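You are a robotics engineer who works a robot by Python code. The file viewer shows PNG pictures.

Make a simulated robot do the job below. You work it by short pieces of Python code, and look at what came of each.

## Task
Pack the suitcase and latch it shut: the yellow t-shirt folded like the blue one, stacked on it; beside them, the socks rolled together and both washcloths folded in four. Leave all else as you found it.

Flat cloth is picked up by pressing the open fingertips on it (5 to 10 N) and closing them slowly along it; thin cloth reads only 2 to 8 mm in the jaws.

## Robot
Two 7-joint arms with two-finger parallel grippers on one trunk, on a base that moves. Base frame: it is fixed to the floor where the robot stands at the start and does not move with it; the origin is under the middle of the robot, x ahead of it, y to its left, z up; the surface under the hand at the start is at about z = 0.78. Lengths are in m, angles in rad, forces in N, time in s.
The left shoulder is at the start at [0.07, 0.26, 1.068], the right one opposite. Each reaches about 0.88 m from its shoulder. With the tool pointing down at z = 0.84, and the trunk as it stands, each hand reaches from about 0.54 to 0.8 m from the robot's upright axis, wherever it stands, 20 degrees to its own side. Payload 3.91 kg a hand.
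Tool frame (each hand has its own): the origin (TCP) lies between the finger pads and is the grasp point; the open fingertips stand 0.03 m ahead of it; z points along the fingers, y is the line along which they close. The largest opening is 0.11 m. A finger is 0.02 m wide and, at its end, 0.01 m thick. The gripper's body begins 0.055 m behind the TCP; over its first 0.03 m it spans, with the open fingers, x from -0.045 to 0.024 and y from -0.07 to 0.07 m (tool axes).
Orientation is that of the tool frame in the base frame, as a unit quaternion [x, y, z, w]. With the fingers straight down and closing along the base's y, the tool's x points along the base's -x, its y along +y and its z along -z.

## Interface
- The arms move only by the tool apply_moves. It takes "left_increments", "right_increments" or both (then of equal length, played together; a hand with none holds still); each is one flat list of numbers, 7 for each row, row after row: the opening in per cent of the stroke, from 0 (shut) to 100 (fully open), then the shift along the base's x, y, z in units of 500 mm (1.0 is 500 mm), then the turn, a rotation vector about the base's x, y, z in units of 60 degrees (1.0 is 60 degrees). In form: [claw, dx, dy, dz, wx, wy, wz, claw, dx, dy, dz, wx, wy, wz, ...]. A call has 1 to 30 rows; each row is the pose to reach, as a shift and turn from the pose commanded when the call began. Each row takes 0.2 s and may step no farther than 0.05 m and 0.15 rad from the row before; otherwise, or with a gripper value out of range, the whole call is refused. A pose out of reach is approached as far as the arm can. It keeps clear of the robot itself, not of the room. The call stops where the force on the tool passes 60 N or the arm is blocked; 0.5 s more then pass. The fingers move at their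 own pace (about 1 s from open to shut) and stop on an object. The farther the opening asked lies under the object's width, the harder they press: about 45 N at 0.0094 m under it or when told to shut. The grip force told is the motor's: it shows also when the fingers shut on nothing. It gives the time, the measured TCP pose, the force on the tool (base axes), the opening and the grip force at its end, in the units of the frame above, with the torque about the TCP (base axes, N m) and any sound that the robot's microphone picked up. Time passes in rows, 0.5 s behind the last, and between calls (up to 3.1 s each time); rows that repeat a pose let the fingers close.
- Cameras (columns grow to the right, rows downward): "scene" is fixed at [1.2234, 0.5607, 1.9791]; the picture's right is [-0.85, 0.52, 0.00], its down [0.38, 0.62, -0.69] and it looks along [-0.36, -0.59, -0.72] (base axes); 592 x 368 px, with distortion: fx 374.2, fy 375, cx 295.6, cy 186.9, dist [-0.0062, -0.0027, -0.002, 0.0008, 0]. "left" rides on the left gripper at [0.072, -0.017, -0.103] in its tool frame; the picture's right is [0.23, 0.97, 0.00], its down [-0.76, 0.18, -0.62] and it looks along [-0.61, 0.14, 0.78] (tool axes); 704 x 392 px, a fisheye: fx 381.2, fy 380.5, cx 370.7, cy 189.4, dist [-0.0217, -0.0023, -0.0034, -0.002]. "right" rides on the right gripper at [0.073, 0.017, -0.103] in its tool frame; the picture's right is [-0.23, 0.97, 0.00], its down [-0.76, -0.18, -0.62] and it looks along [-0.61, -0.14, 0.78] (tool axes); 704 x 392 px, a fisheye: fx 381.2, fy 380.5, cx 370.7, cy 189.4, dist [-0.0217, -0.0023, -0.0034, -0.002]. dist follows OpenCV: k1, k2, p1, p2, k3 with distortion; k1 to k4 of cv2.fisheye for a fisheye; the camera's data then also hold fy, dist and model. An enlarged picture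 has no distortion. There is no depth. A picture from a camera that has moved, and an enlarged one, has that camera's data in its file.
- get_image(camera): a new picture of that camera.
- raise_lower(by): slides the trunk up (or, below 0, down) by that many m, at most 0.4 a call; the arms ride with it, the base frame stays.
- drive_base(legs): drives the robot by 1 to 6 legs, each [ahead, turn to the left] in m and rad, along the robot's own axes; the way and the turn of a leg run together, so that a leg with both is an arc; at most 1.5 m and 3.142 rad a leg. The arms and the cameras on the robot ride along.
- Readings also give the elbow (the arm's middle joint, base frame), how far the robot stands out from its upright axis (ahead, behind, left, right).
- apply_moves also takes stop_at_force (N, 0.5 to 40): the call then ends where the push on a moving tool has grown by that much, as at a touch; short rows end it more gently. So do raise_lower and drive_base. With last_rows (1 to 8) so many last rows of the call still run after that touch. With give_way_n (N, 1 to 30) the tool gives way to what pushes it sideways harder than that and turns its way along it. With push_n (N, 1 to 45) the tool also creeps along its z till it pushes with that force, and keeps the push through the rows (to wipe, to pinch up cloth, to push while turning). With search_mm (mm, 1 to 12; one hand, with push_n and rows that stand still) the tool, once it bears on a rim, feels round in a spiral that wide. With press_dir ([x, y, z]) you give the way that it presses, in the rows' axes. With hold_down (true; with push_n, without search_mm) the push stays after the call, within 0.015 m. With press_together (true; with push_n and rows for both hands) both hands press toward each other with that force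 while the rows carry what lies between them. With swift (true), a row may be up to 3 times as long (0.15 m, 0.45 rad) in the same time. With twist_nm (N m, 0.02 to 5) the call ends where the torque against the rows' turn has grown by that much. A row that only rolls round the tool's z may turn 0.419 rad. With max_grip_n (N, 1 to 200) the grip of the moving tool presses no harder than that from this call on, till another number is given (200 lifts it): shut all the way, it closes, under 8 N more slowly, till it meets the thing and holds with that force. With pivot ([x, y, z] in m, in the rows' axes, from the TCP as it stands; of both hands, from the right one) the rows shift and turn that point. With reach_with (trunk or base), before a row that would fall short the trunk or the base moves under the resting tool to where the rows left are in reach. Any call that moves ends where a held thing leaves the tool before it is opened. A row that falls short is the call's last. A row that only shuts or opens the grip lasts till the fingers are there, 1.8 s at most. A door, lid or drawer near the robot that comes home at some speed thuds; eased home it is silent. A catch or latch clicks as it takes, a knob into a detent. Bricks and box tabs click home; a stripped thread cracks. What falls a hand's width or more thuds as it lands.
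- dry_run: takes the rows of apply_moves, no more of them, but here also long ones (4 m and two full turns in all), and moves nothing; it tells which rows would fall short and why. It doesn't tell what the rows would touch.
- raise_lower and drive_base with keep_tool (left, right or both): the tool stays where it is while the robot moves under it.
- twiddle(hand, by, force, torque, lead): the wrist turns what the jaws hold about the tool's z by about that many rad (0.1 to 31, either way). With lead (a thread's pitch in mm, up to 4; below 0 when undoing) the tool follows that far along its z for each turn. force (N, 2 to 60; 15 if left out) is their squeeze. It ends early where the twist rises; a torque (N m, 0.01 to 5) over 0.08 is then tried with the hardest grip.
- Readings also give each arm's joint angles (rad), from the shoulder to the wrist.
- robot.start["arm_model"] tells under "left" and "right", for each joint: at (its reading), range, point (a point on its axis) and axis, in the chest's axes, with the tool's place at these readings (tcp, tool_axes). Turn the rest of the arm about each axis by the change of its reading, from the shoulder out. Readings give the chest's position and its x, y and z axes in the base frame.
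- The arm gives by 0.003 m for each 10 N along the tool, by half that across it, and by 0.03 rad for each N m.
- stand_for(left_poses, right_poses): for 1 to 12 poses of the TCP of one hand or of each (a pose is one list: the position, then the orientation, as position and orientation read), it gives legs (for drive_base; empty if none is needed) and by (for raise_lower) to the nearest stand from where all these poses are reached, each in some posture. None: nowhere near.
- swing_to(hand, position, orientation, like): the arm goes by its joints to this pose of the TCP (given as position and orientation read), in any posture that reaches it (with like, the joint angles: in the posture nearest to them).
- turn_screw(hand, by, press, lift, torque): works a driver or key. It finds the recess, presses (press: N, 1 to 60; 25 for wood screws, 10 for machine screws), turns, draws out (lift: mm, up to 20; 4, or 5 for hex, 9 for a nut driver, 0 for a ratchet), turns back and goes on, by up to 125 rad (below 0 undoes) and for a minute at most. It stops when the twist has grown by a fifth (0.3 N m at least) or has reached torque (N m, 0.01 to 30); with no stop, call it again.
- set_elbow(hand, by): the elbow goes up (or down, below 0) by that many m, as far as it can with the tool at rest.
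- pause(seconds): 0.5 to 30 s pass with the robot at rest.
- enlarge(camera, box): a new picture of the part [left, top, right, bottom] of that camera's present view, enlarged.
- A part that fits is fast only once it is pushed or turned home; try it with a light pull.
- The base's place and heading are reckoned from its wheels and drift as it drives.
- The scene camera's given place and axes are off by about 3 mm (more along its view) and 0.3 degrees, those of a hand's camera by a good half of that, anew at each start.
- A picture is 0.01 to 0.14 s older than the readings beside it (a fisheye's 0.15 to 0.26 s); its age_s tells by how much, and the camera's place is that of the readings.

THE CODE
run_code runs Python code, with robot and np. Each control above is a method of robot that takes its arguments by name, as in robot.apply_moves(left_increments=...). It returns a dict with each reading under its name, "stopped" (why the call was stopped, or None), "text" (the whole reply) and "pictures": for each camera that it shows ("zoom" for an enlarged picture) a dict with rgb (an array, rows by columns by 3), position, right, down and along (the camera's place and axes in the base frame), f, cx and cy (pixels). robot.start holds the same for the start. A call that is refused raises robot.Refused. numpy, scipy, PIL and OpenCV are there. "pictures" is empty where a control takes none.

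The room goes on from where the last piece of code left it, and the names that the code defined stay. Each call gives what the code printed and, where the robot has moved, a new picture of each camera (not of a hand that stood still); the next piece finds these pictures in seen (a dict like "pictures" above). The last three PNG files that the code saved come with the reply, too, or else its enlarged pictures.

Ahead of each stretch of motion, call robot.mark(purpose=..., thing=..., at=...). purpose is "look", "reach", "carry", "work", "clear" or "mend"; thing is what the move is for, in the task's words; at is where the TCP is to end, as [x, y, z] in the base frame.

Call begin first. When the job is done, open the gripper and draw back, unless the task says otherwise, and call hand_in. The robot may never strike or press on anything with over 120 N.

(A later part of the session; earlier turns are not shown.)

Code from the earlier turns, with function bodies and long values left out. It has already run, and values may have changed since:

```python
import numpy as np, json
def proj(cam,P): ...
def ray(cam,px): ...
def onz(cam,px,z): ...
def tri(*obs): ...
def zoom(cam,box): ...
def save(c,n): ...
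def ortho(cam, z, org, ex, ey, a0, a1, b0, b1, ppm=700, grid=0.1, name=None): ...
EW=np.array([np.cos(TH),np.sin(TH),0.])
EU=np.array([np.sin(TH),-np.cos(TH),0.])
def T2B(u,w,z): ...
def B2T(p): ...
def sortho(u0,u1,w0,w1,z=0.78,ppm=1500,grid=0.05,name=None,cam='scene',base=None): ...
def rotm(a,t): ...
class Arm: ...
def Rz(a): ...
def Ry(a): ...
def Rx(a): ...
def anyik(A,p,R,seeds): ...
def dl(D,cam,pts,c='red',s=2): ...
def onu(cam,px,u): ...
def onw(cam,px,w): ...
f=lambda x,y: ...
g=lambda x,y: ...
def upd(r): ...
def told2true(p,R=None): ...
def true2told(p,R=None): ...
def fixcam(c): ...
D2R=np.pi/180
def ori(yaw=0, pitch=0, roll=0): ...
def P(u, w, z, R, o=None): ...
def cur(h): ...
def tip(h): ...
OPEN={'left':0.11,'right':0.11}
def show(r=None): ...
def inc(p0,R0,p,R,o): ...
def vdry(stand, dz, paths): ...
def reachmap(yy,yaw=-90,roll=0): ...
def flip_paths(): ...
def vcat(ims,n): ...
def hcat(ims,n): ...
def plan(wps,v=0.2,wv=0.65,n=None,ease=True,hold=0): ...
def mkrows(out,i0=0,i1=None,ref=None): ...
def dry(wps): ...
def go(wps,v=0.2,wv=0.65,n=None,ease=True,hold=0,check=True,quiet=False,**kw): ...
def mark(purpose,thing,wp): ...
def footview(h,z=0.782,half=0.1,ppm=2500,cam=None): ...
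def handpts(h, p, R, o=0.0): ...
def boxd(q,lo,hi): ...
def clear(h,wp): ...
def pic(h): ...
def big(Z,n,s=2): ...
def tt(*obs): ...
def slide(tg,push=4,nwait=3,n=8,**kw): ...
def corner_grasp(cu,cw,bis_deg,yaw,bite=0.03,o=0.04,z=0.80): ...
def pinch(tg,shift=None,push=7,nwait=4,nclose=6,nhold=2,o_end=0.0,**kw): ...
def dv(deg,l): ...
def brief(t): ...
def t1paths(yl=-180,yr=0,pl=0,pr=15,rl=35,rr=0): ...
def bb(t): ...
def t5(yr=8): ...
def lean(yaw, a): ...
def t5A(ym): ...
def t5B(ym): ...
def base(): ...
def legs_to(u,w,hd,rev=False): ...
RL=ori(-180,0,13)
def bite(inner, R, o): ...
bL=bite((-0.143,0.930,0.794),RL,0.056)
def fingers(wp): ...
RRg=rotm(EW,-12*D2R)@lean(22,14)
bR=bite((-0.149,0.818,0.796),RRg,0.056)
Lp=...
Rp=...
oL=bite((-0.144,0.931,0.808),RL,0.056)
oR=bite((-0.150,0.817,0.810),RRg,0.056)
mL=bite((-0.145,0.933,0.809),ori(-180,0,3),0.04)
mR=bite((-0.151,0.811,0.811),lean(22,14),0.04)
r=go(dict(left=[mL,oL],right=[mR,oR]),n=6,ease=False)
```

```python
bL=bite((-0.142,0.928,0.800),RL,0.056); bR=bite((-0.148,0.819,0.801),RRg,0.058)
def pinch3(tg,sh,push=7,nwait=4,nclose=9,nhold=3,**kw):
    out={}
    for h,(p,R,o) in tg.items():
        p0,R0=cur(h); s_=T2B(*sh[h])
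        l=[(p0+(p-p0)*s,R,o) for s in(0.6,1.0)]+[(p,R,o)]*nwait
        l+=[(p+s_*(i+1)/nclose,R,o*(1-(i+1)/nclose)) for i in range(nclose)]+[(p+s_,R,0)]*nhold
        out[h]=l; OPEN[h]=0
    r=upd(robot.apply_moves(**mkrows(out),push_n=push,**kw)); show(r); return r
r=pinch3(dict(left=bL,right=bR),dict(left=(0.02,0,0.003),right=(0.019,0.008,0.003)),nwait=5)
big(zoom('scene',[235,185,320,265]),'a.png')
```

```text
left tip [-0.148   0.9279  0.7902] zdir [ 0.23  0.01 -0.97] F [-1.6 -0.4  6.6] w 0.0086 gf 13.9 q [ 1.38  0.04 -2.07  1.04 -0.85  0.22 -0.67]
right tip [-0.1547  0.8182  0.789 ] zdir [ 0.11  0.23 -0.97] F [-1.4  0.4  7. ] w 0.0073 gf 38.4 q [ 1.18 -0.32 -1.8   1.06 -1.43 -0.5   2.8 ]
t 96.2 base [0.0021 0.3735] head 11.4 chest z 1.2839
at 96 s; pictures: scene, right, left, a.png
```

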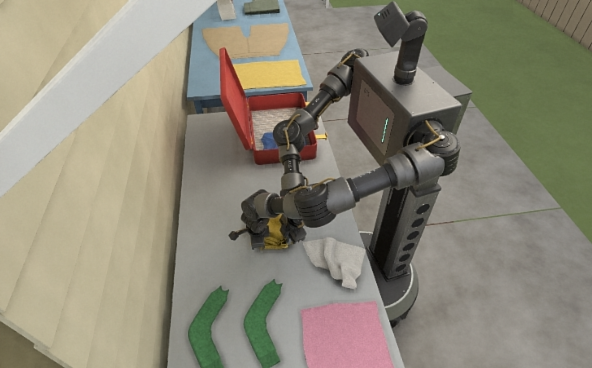

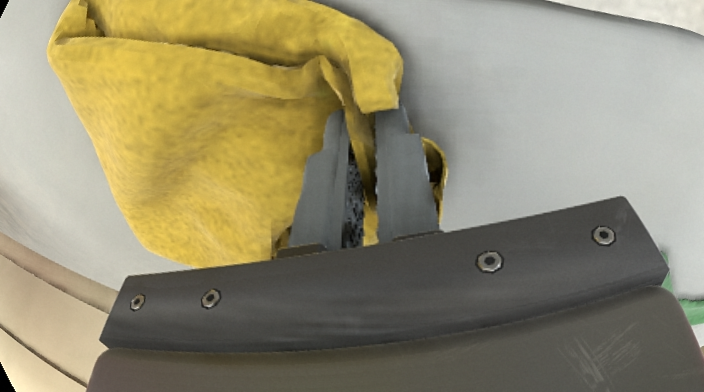

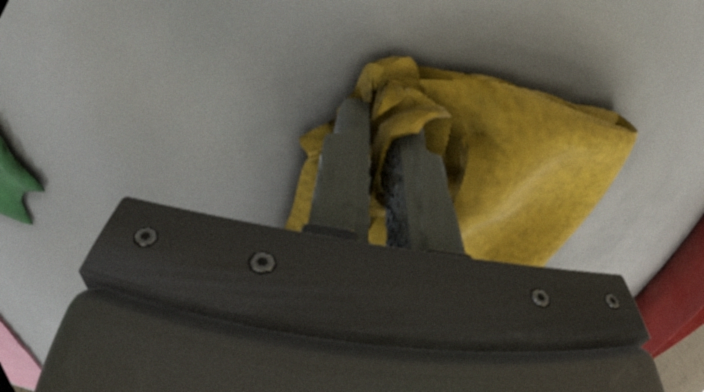

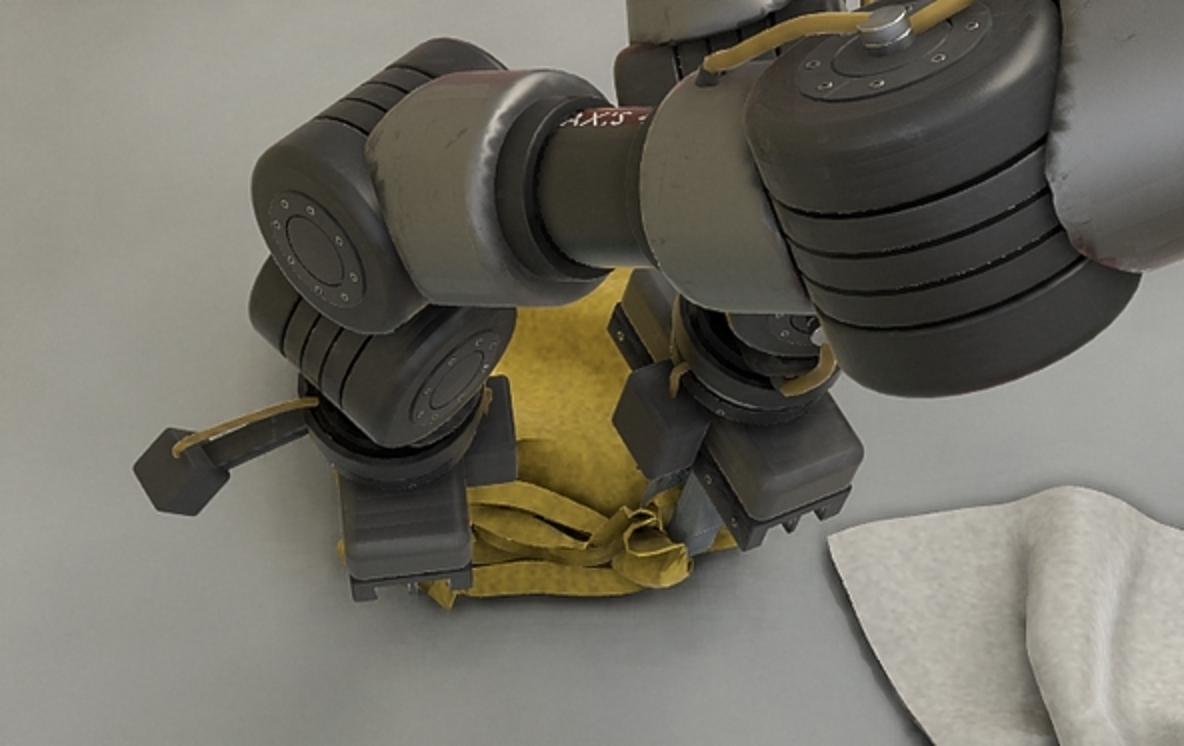

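```python
Lp=[P(-0.143,0.929,0.85,ori(-178,0,9)),P(-0.135,0.925,0.93,ori(-166,0,6)),P(-0.135,0.915,1.02,ori(-142,0,6))]
Rp=[P(-0.132,0.816,0.85,rotm(EW,-4*D2R)@lean(32,14)),P(-0.10,0.815,0.93,lean(48,14)),P(-0.06,0.825,1.02,lean(68,12))]
mark("carry","yellow t-shirt",P(0.37,0.84,0.83,ori(-90)))
r=go(dict(left=Lp,right=Rp),v=0.1)
big(zoom('scene',[225,150,325,265]),'a.png')
```

```text
rows 15
left tip [-0.1345  0.9153  1.0167] zdir [ 0.1  -0.01 -0.99] F [ 0.4 -0.2 -0.4] w 0.0073 gf 8.4 q [ 1.79  0.06 -1.89  1.38 -1.22  0.32  0.24]
right tip [-0.0591  0.8257  1.0178] zdir [-0.19  0.09 -0.98] F [-0.3  0.6 -0.5] w 0.0069 gf 36.8 q [ 1.78  0.21 -1.77  2.02 -1.21 -0.04  2.4 ]
t 99.8 base [0.0021 0.3734] head 11.4 chest z 1.2838
at 100 s; pictures: scene, right, left, a.png
```

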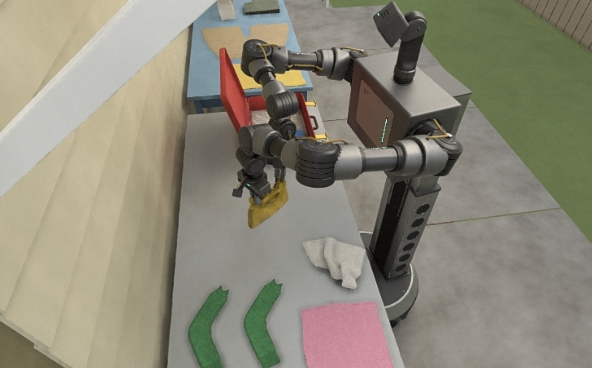

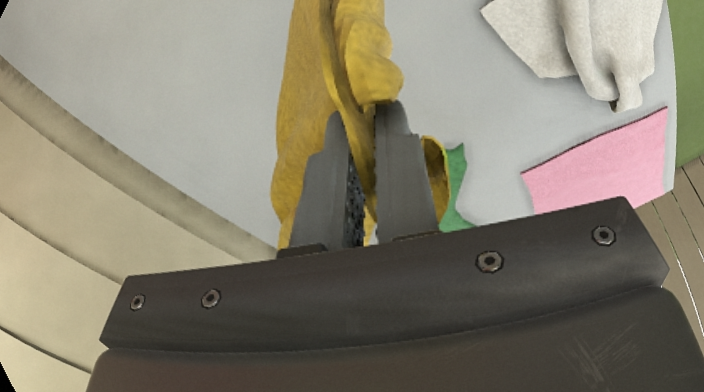

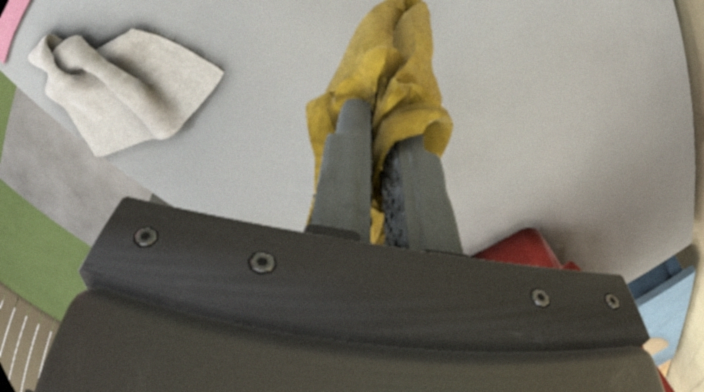

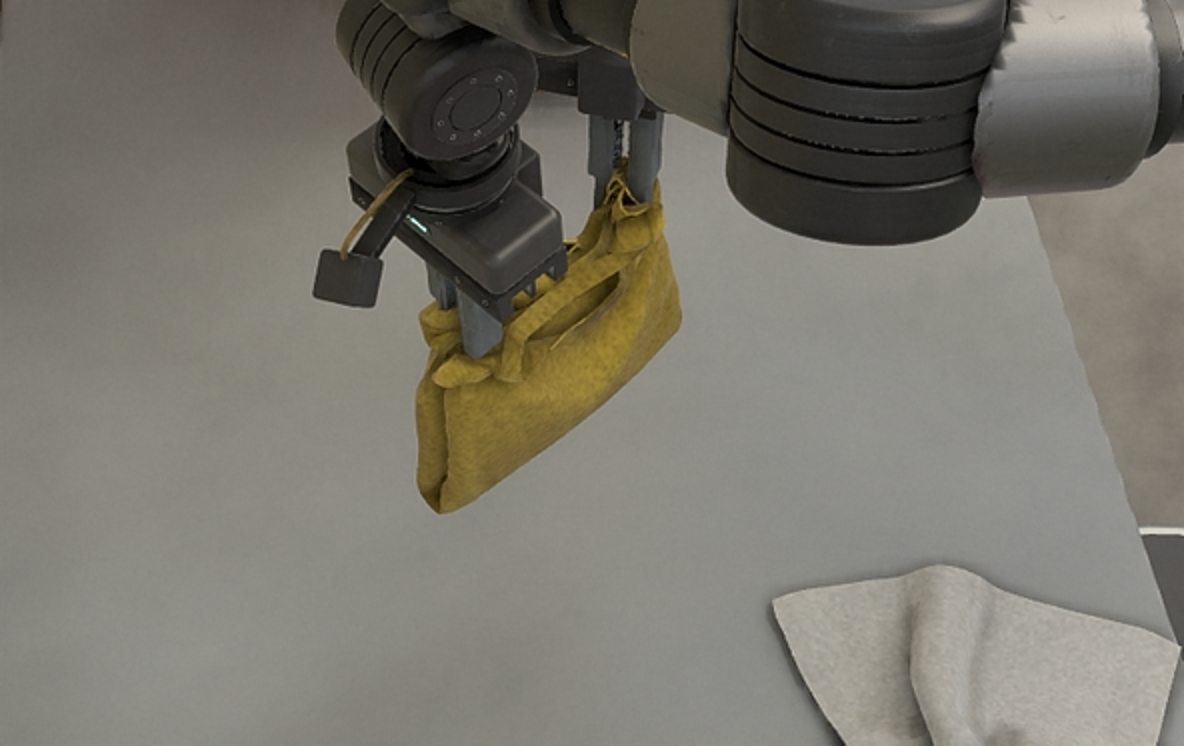

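```python
def laypaths(pl,rl,pr,rr,sp=0.118):
    L=[];R=[]
    for w,z,k in[(0.66,1.10,0.3),(0.65,1.0,0.3),(0.74,0.94,0.7),(0.82,0.87,1),(0.835,0.825,1)]:
        L.append(P(0.437-sp/2,w,z,ori(-90,pl*k,rl))); R.append(P(0.437+sp/2,w,z,ori(100,pr*k,rr)))
    return dict(left=L,right=R)
for st in[(0.0,0.373,-45),(0.06,0.425,-45),(0.12,0.33,-35),(0.22,0.30,-22),(0.30,0.27,-12)]:
    for a in[(15,15,15,5),(10,10,10,-5)]:
        W=laypaths(*a); 
        pre=dict(left=[(T2B(st[0],st[1],1.13)+Rz(st[2]*D2R)@T2B(-0.059,0.48,0),ori(-90+st[2],0,8),0)],right=[(T2B(st[0],st[1],1.13)+Rz(st[2]*D2R)@T2B(0.059,0.48,0),ori(100+st[2],0,-8),0)])
        print(st,a,bb(vdry(st,0.217,{h:pre[h]+W[h] for h in W})['text'])[:300])
print(clear('left',W['left'][-1]),clear('right',W['right'][-1]))
```

```text
(0.0, 0.373, -45) (15, 15, 15, 5) every row is in reach
(0.0, 0.373, -45) (10, 10, 10, -5) every row is in reach
(0.06, 0.425, -45) (15, 15, 15, 5) every row is in reach
(0.06, 0.425, -45) (10, 10, 10, -5) every row is in reach
(0.12, 0.33, -35) (15, 15, 15, 5) every row is in reach
(0.12, 0.33, -35) (10, 10, 10, -5) every row is in reach
(0.22, 0.3, -22) (15, 15, 15, 5) every row is in reach
(0.22, 0.3, -22) (10, 10, 10, -5) every row is in reach
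(0.3, 0.27, -12) (15, 15, 15, 5) every row is in reach
(0.3, 0.27, -12) (10, 10, 10, -5) every row is in reach
{'finger': (0.053, 0.074, 0.04), 'body': (0.037, 0.031, 0.11), 'cam': (0.061, 0.104, 0.14), 'wrist': (0.11, 0.084, 0.196)} {'finger': (0.052, 0.073, 0.041), 'body': (0.054, 0.03, 0.113), 'cam': (0.098, 0.09, 0.152), 'wrist': (0.139, 0.085, 0.2)}
at 101 s; pictures: scene
```

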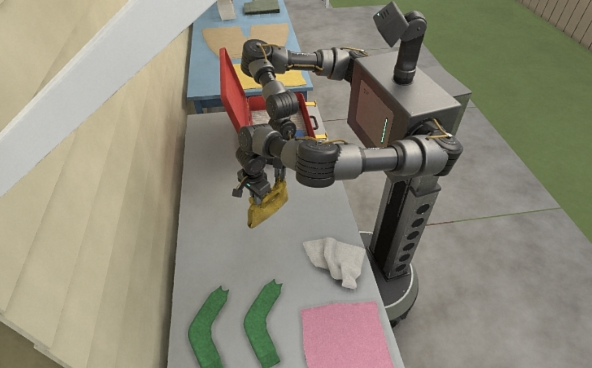

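```python
def about_base(wp,deg):
    b=base(); o=T2B(b[0],b[1],0); M=Rz(deg*D2R); return (o+M@(wp[0]-o),M@wp[1],wp[2])
b=base(); turn=-45-b[2]
eL=about_base(P(0.378,0.63,1.115,ori(-90,4,10)),-turn); eR=about_base(P(0.496,0.63,1.115,ori(100,4,-3)),-turn)
cE=(B2T(eL[0]+.03*eL[1][:,2])+B2T(eR[0]+.03*eR[1][:,2]))/2; print(cE,turn)
c0=(tip('left')+tip('right'))/2; Lp=[];Rp=[]
for s in(0.25,0.5,0.75):
    a=-50+s*(-turn+50); c=c0+(cE-c0)*s; c[2]=c0[2]+(cE[2]-c0[2])*min(1,1.5*s); d=np.array([np.cos(a*D2R),np.sin(a*D2R),0])*0.059
    Lp.append(P(*(c-d),lean(-90+a,7))); Rp.append(P(*(c+d),lean(a+100+18*(1-s),8)))
r=go(dict(left=Lp+[eL],right=Rp+[eR]),v=0.15,wv=0.55)
r=upd(robot.drive_base(legs=[[0,turn*D2R]])); show(r)
big(zoom('scene',[225,70,345,180]),'a.png')
```

```text
[0.0286 0.8776 1.115 ] -56.44706942030504
rows 20
left tip [-0.0037  0.8288  1.1154] zdir [ 0.04  0.18 -0.98] F [ 0.2  0.2 -0.3] w 0.0069 gf 7.1 q [ 2.06 -0.16 -1.72  1.72 -1.25  0.25  2.7 ]
right tip [0.0617 0.9273 1.115 ] zdir [-0.08 -0.01 -1.  ] F [-0.1 -0.4 -0.5] w 0.0066 gf 36.3 q [ 2.1   0.41 -2.    1.77 -1.18  0.44  0.39]
t 105.4 base [0.0021 0.3735] head 11.4 chest z 1.2837
left tip [0.3762 0.6318 1.1152] zdir [ 0.17  0.07 -0.98] F [ 0.4 -0.2 -0.6] w 0.0069 gf 6.5 q [ 2.06 -0.16 -1.72  1.72 -1.25  0.25  2.7 ]
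right tip [0.4946 0.6323 1.1146] zdir [-0.05  0.06 -1.  ] F [-0.1 -0.1 -0.5] w 0.0066 gf 35.5 q [ 2.1   0.41 -2.    1.78 -1.18  0.44  0.39]
t 108.9 base [0.0032 0.3737] head -44.5 chest z 1.2837
at 109 s; pictures: scene, right, left, a.png
```

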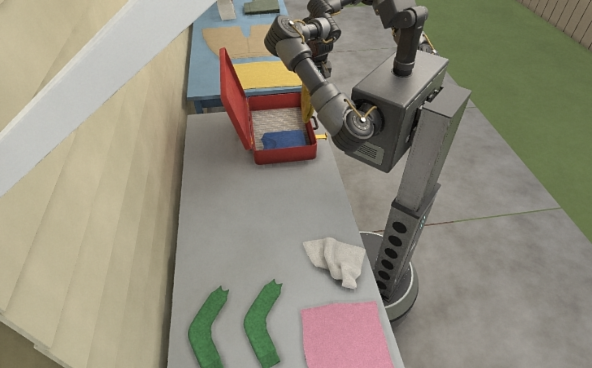

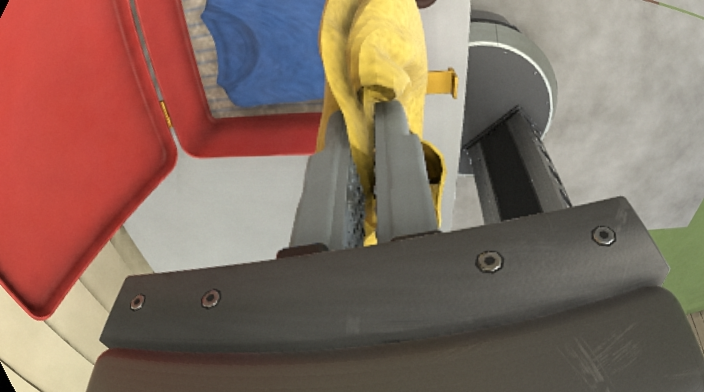

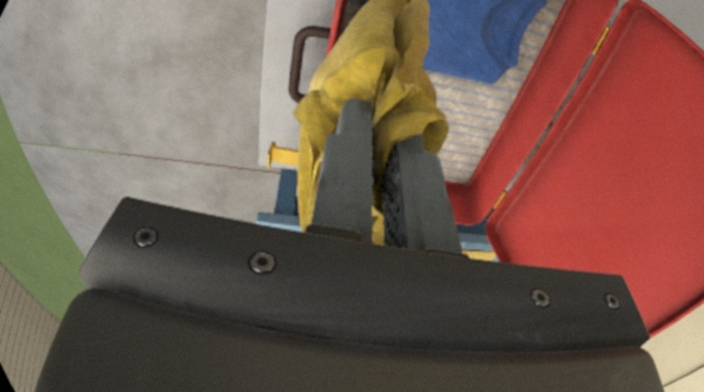

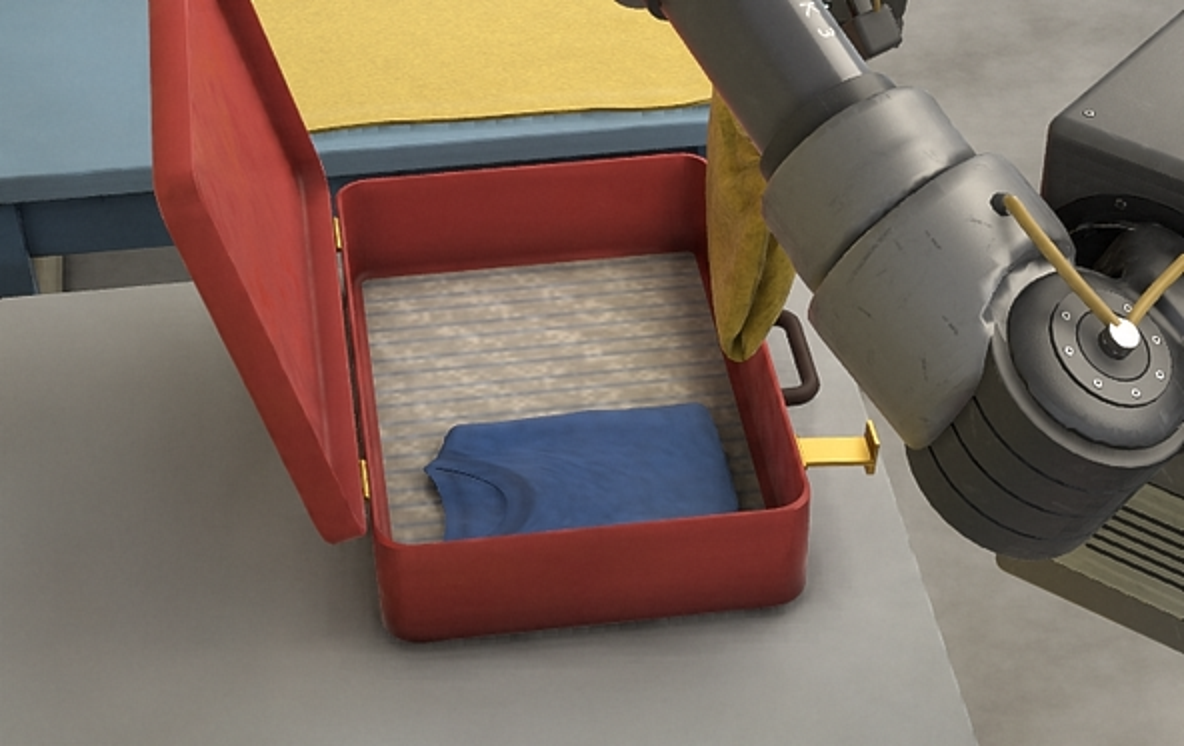

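```python
Za=zoom('scene',[225,70,345,180])
for u in(0.33,0.345,0.36): print(onu(Za,g(738,360),u))
Rc=pic('right'); Lc=pic('left')
Zr=fixcam(zoom('right',[180,0,340,130])); save(Zr,'c.png')
I1=ortho(Lc,0.81,[0,0],EU,EW,0.25,0.8,0.5,0.95,ppm=1200,grid=0.05); I2=ortho(Rc,0.81,[0,0],EU,EW,0.25,0.8,0.5,0.95,ppm=1200,grid=0.05)
I3=ortho(Za,0.81,[0,0],EU,EW,0.25,0.8,0.5,0.95,ppm=1200,grid=0.05)
hcat([I1,I2],'b.png'); I3.save('a.png')
```

```text
[0.33   0.6601 0.977 ]
[0.345  0.6574 0.9656]
[0.36   0.6547 0.9543]
at 111 s; pictures: c.png, b.png, a.png
```

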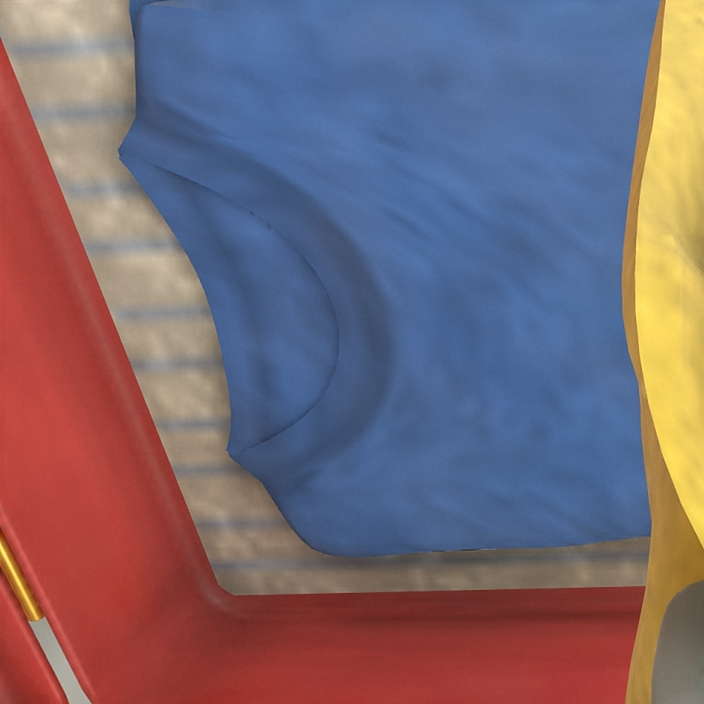

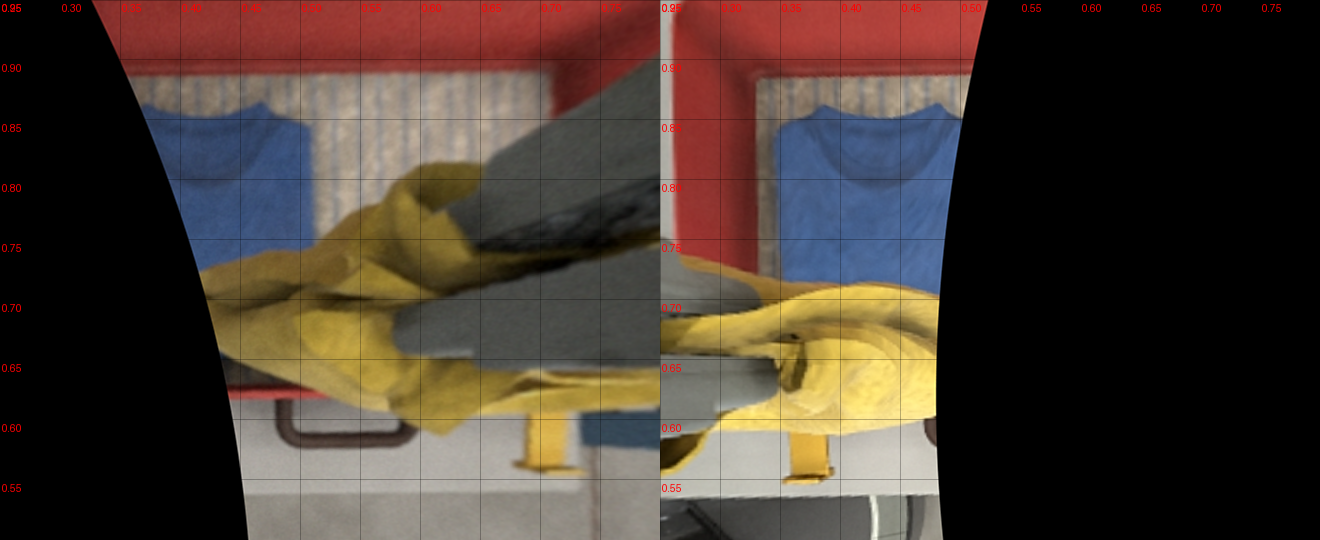

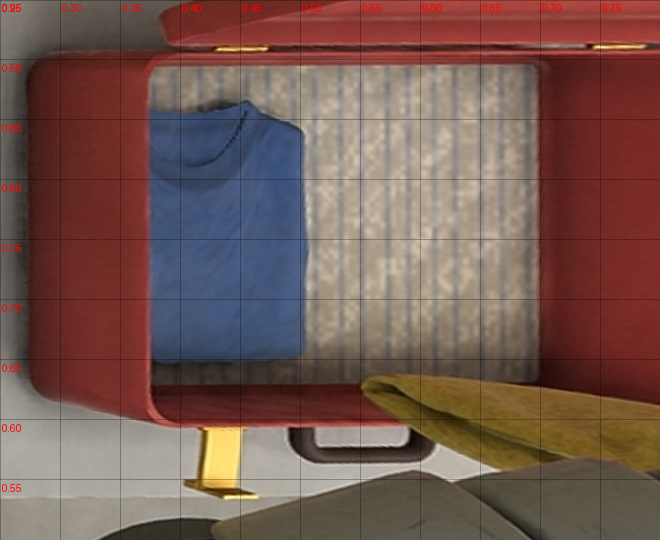

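```python
uc=0.425; sp=0.119
seq=[(0.642,1.04,4),(0.645,0.968,4),(0.675,0.952,5),(0.72,0.93,6),(0.765,0.90,7),(0.805,0.862,8),(0.824,0.83,8)]
W=dict(left=[P(uc-sp/2,w,z,ori(-90,p,10)) for w,z,p in seq],right=[P(uc+sp/2,w,z,ori(100,p,-3)) for w,z,p in seq])
print(clear('left',W['left'][-1]),clear('right',W['right'][-1]))
mark("carry","yellow t-shirt",W['left'][-1])
r=go(W,v=0.09)
big(zoom('scene',[235,95,335,175]),'a.png')
```

```text
{'finger': (0.044, 0.081, 0.046), 'body': (0.035, 0.04, 0.118), 'cam': (0.07, 0.113, 0.147), 'wrist': (0.118, 0.09, 0.203)} {'finger': (0.063, 0.08, 0.047), 'body': (0.059, 0.039, 0.122), 'cam': (0.109, 0.1, 0.162), 'wrist': (0.146, 0.091, 0.209)}
rows 23
left tip [0.3651 0.8242 0.8309] zdir [ 0.18  0.13 -0.98] F [ 0.5 -0.6  0.5] w 0.0069 gf 7.1 q [ 1.52  0.05 -2.14  1.39 -0.92 -0.16  2.13]
right tip [0.4837 0.8241 0.8305] zdir [-0.06  0.14 -0.99] F [-0.1 -0.5  0.4] w 0.0066 gf 35.1 q [ 1.43 -0.2  -2.3   0.58 -0.85  0.5   0.09]
t 115.7 base [0.0032 0.3737] head -44.5 chest z 1.2821
at 116 s; pictures: scene, right, left, a.png
```

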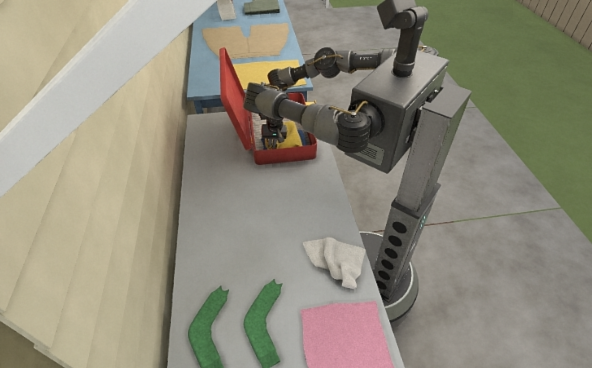

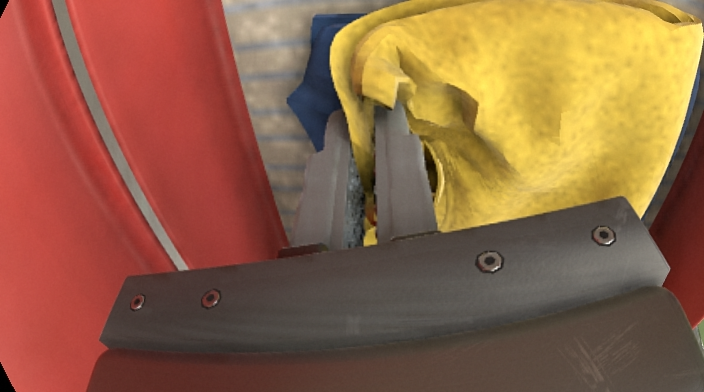

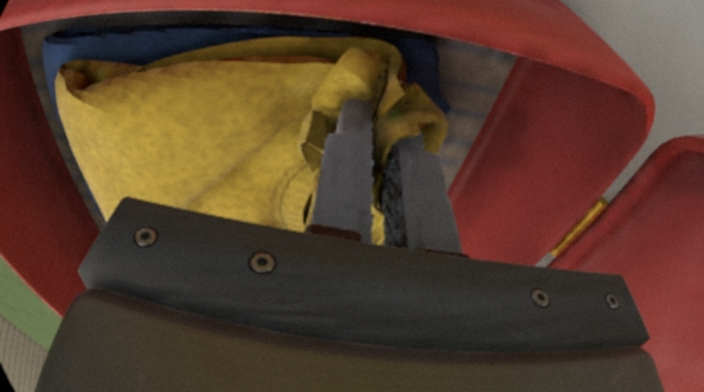

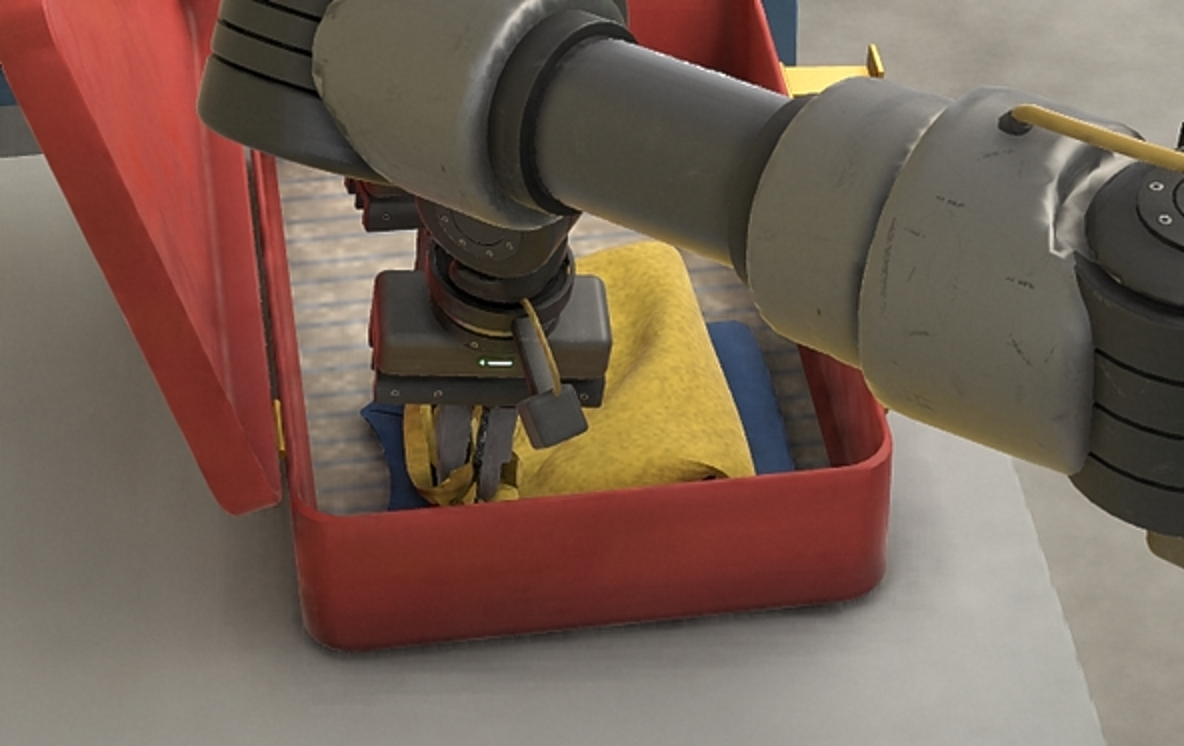

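```python
Rc=pic('right'); Lc=pic('left'); Za=zoom('scene',[235,95,335,175])
print('left fold corner',tt((Za,g(722,478)),(Lc,(62,68))))
print('right fold corner',tt((Za,g(668,243)),(Rc,(700,22))))
ims=[ortho(c,0.815,[0,0],EU,EW,0.28,0.6,0.6,0.92,ppm=1400,grid=0.05) for c in(Lc,Rc,Za)]
hcat(ims,'a.png')
```

```text
left fold corner (array([0.3493, 0.6912, 0.8282]), array([0.003, 0.003]))
right fold corner (array([0.548 , 0.691 , 0.8308]), array([0.002, 0.002]))
at 118 s; pictures: a.png
```

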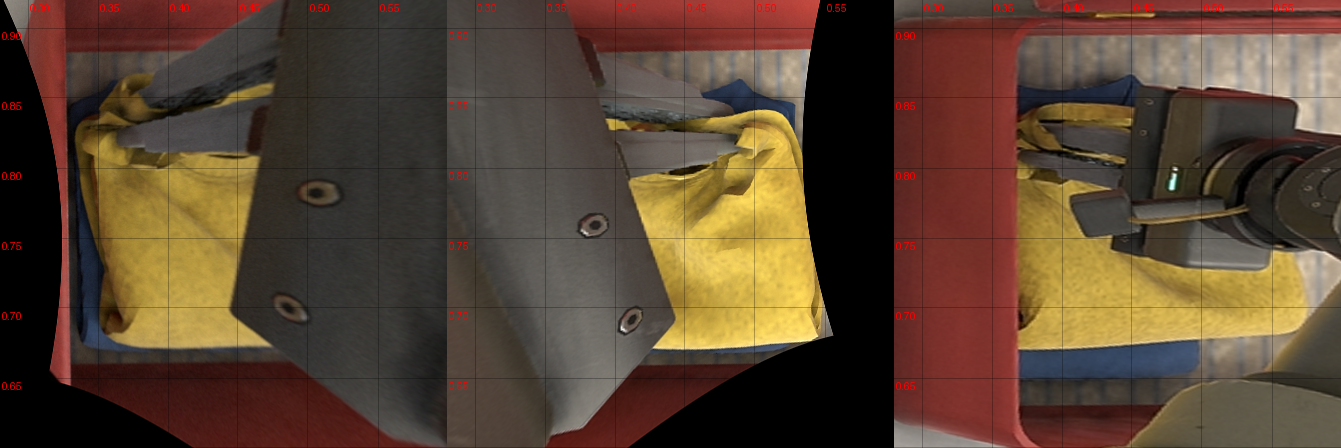

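```python
uc=0.414
seq=[(0.425,0.80,0.87,8),(0.423,0.74,0.93,6),(0.418,0.665,0.978,2),(uc,0.622,0.985,0),(uc,0.616,0.966,0),(uc,0.645,0.945,1),(uc,0.69,0.918,3),(uc,0.735,0.888,5),(uc+.002,0.78,0.855,7),(uc+.004,0.803,0.828,8)]
W=dict(left=[P(u-sp/2,w,z,ori(-90,p,10)) for u,w,z,p in seq],right=[P(u+sp/2,w,z,ori(100,p,-3)) for u,w,z,p in seq])
print(clear('left',W['left'][-1]))
mark("mend","yellow t-shirt",W['left'][-1])
r=go({h:W[h][:4] for h in W},v=0.12)
Za=zoom('scene',[235,95,335,175]); big(Za,'b.png')
r=go({h:W[h][4:] for h in W},v=0.08)
Rc=pic('right'); Lc=pic('left'); Za=zoom('scene',[235,95,335,175])
hcat([ortho(c,0.825,[0,0],EU,EW,0.28,0.6,0.6,0.92,ppm=1400,grid=0.05) for c in(Lc,Rc,Za)],'a.png')
```

```text
{'finger': (0.037, 0.101, 0.044), 'body': (0.031, 0.059, 0.116), 'cam': (0.069, 0.133, 0.145), 'wrist': (0.116, 0.11, 0.201)}
rows 13
left tip [0.3541 0.622  0.9838] zdir [ 0.17  0.   -0.99] F [ 0.6  0.1 -0.3] w 0.0069 gf 5.8 q [ 1.76 -0.14 -1.82  1.8  -1.19 -0.04  2.72]
right tip [0.4742 0.622  0.9842] zdir [-0.05  0.01 -1.  ] F [-0.2  0.1 -0.6] w 0.0066 gf 35.3 q [ 1.81  0.39 -1.97  1.8  -1.19  0.18  0.45]
t 121.3 base [0.0032 0.3737] head -44.5 chest z 1.283
rows 18
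left tip [0.3593 0.803  0.8287] zdir [ 0.18  0.14 -0.97] F [ 0.1 -0.8  1. ] w 0.0069 gf 7.4 q [ 1.52  0.03 -2.14  1.45 -0.94 -0.21  2.2 ]
right tip [0.4766 0.8028 0.8288] zdir [-0.05  0.13 -0.99] F [ 0.  -0.8  0.5] w 0.0066 gf 35.8 q [ 1.44 -0.09 -2.13  0.78 -0.93  0.3   0.06]
t 125.4 base [0.0032 0.3737] head -44.5 chest z 1.2824
at 125 s; pictures: scene, right, left, b.png, a.png
```

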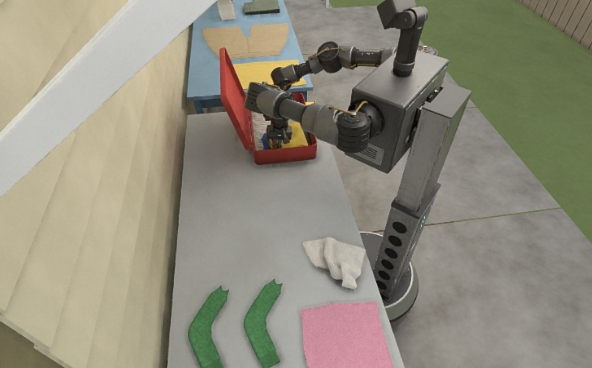

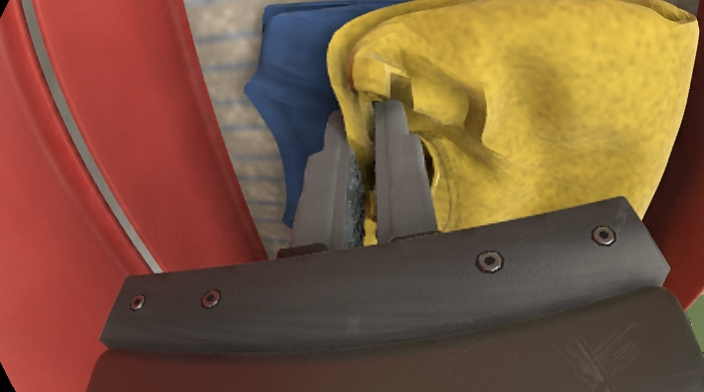

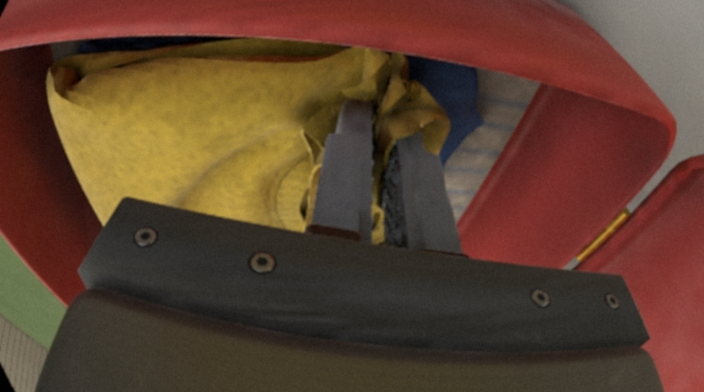

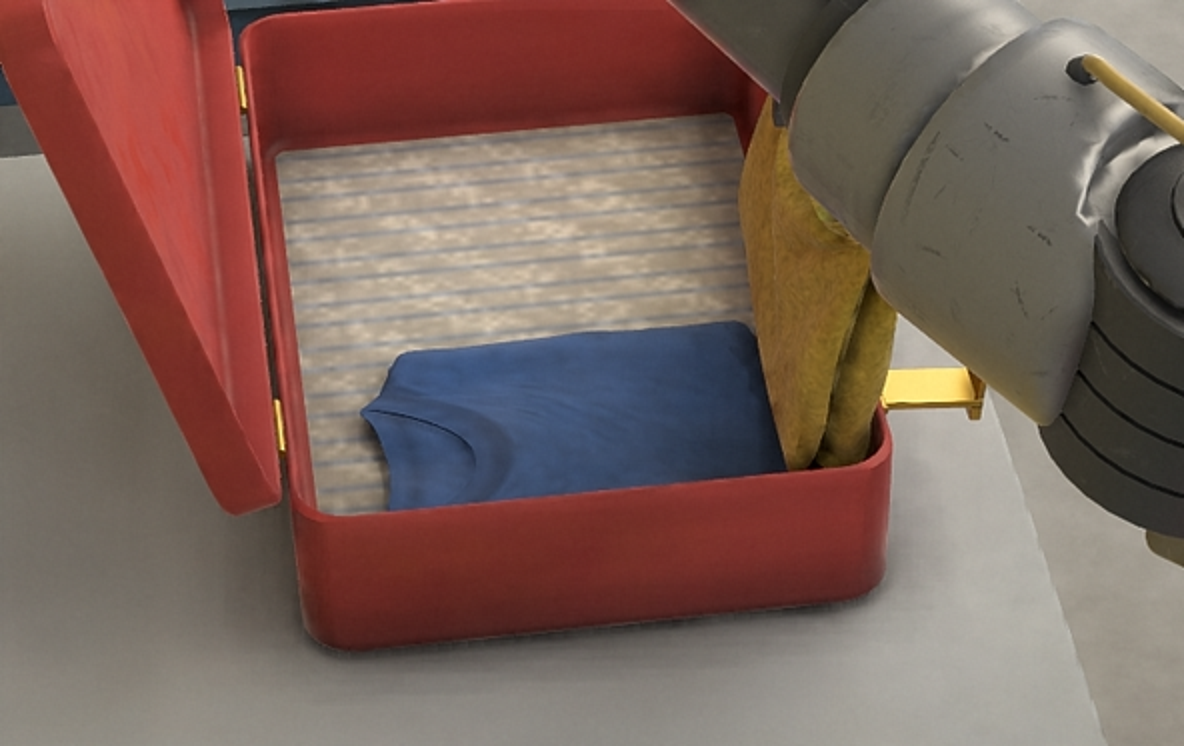

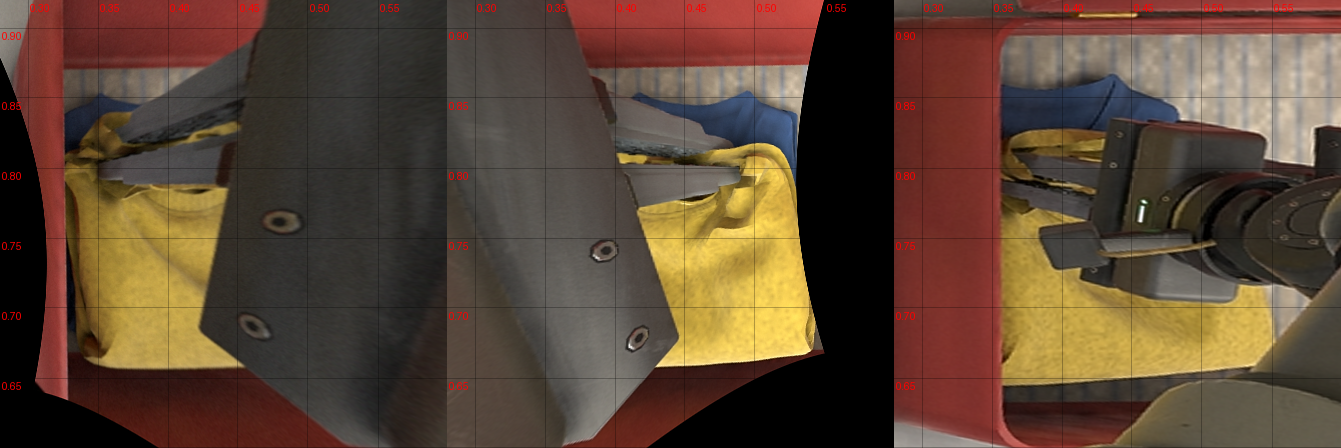

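```python
u=0.418
seq=[(0.812,0.83,8,0.026),(0.832,0.832,6,0.04),(0.846,0.84,6,0.04),(0.83,0.89,8,0.04),(0.76,0.98,8,0.05)]
W=dict(left=[P(u-sp/2-(0.04 if z>0.95 else 0),w,z,ori(-90,p,10),o) for w,z,p,o in seq],right=[P(u+sp/2+(0.02 if z>0.95 else 0),w,z,ori(100,p,-3),o) for w,z,p,o in seq])
print(clear('left',W['left'][2]),clear('right',W['right'][2]))
mark("clear","yellow t-shirt",W['left'][-1])
r=go(W,v=0.1)
Rc=pic('right'); Lc=pic('left'); Za=zoom('scene',[235,95,335,175]); big(Za,'b.png')
hcat([ortho(c,0.825,[0,0],EU,EW,0.28,0.6,0.6,0.92,ppm=1400,grid=0.05) for c in(Lc,Rc,Za)],'a.png')
```

```text
{'finger': (0.022, 0.039, 0.054), 'body': (0.046, 0.018, 0.131), 'cam': (0.083, 0.092, 0.159), 'wrist': (0.13, 0.066, 0.214)} {'finger': (0.021, 0.039, 0.055), 'body': (0.065, 0.017, 0.135), 'cam': (0.103, 0.077, 0.174), 'wrist': (0.148, 0.067, 0.221)}
rows 14
left tip [0.3183 0.7601 0.9802] zdir [ 0.18  0.13 -0.98] F [ 0.3 -0.1  0. ] w 0.0502 gf 0.1 q [ 1.8   0.1  -1.96  1.89 -1.17 -0.11  2.53]
right tip [0.4979 0.7602 0.9797] zdir [-0.05  0.14 -0.99] F [ 0.   0.  -0.2] w 0.0508 gf 0.1 q [ 1.75  0.15 -2.01  1.27 -1.07  0.28  0.22]
t 129.6 base [0.0032 0.3737] head -44.5 chest z 1.2844
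at 130 s; pictures: scene, right, left, b.png, a.png
```

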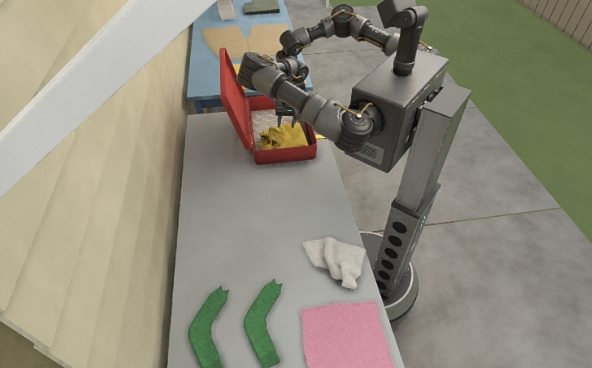

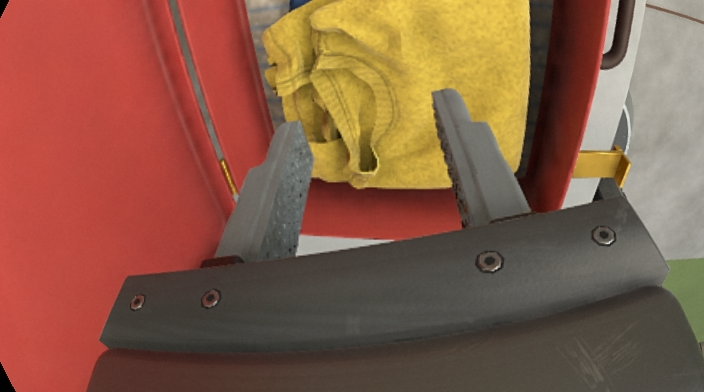

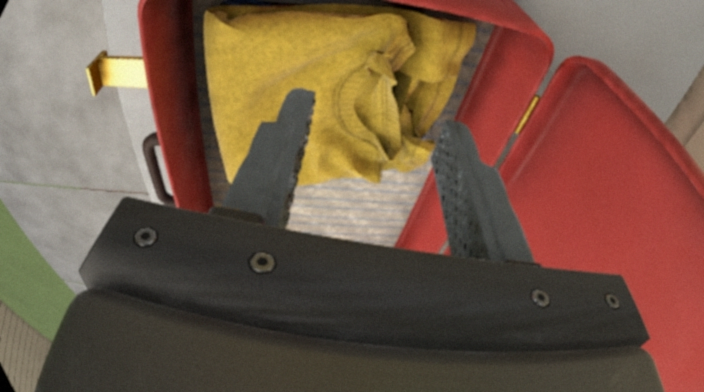

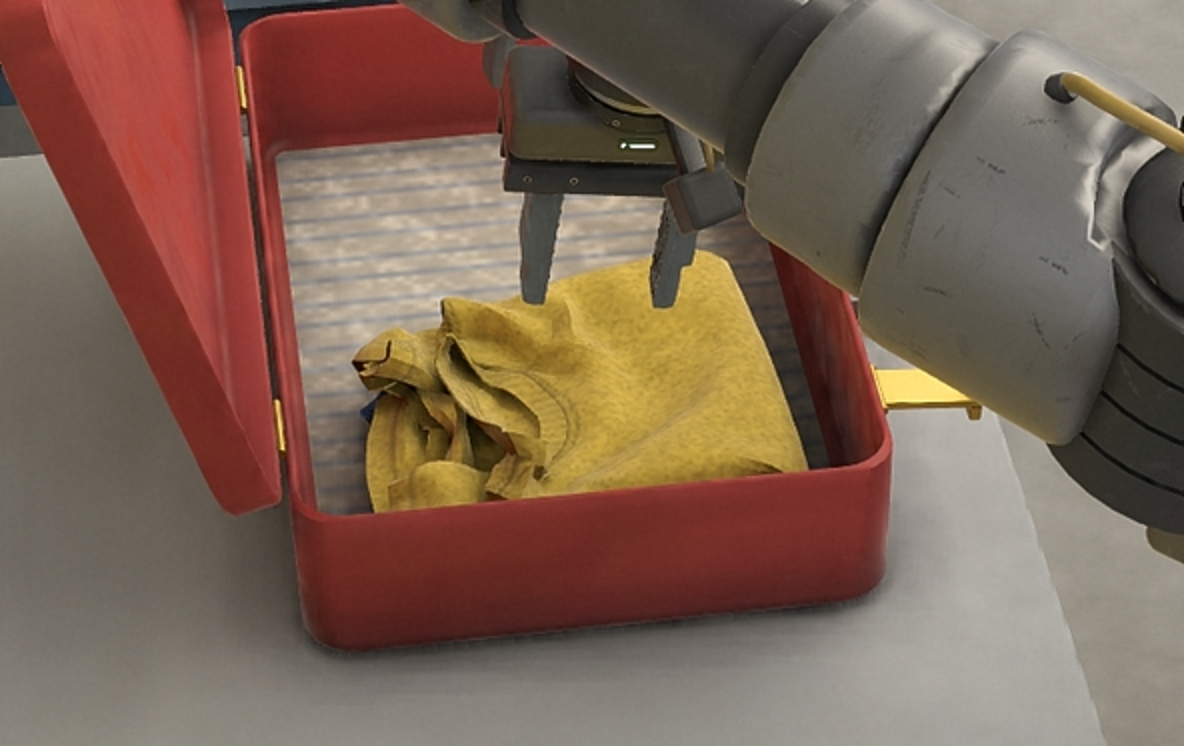

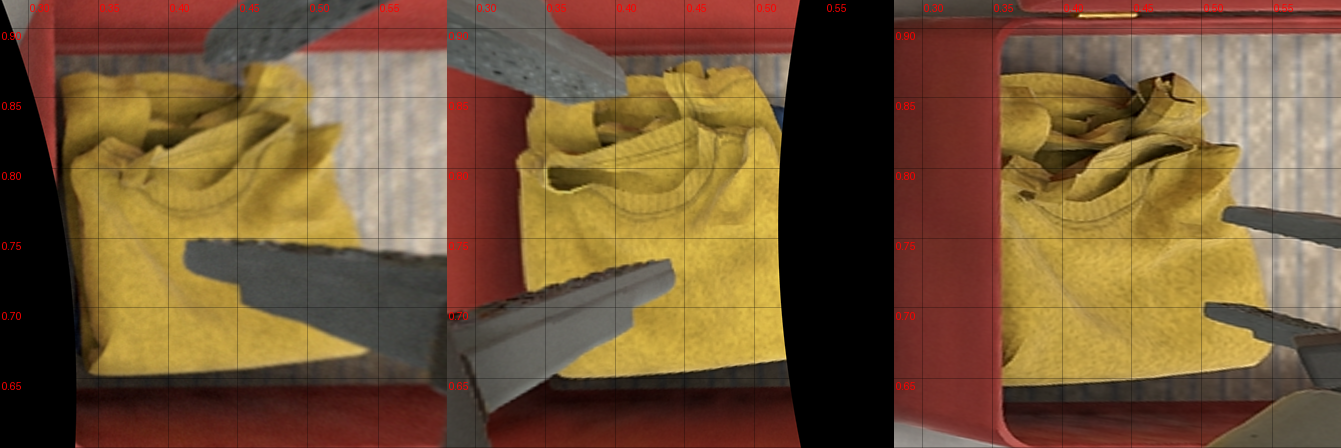

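```python
Zr=fixcam(zoom('right',[250,0,460,200])); save(Zr,'a.png')
Zl=fixcam(zoom('left',[290,0,490,200])); save(Zl,'b.png')
Zs=zoom('scene',[252,118,312,156]); big(Zs,'c.png')
```

```text
at 130 s; pictures: a.png, b.png, c.png
```

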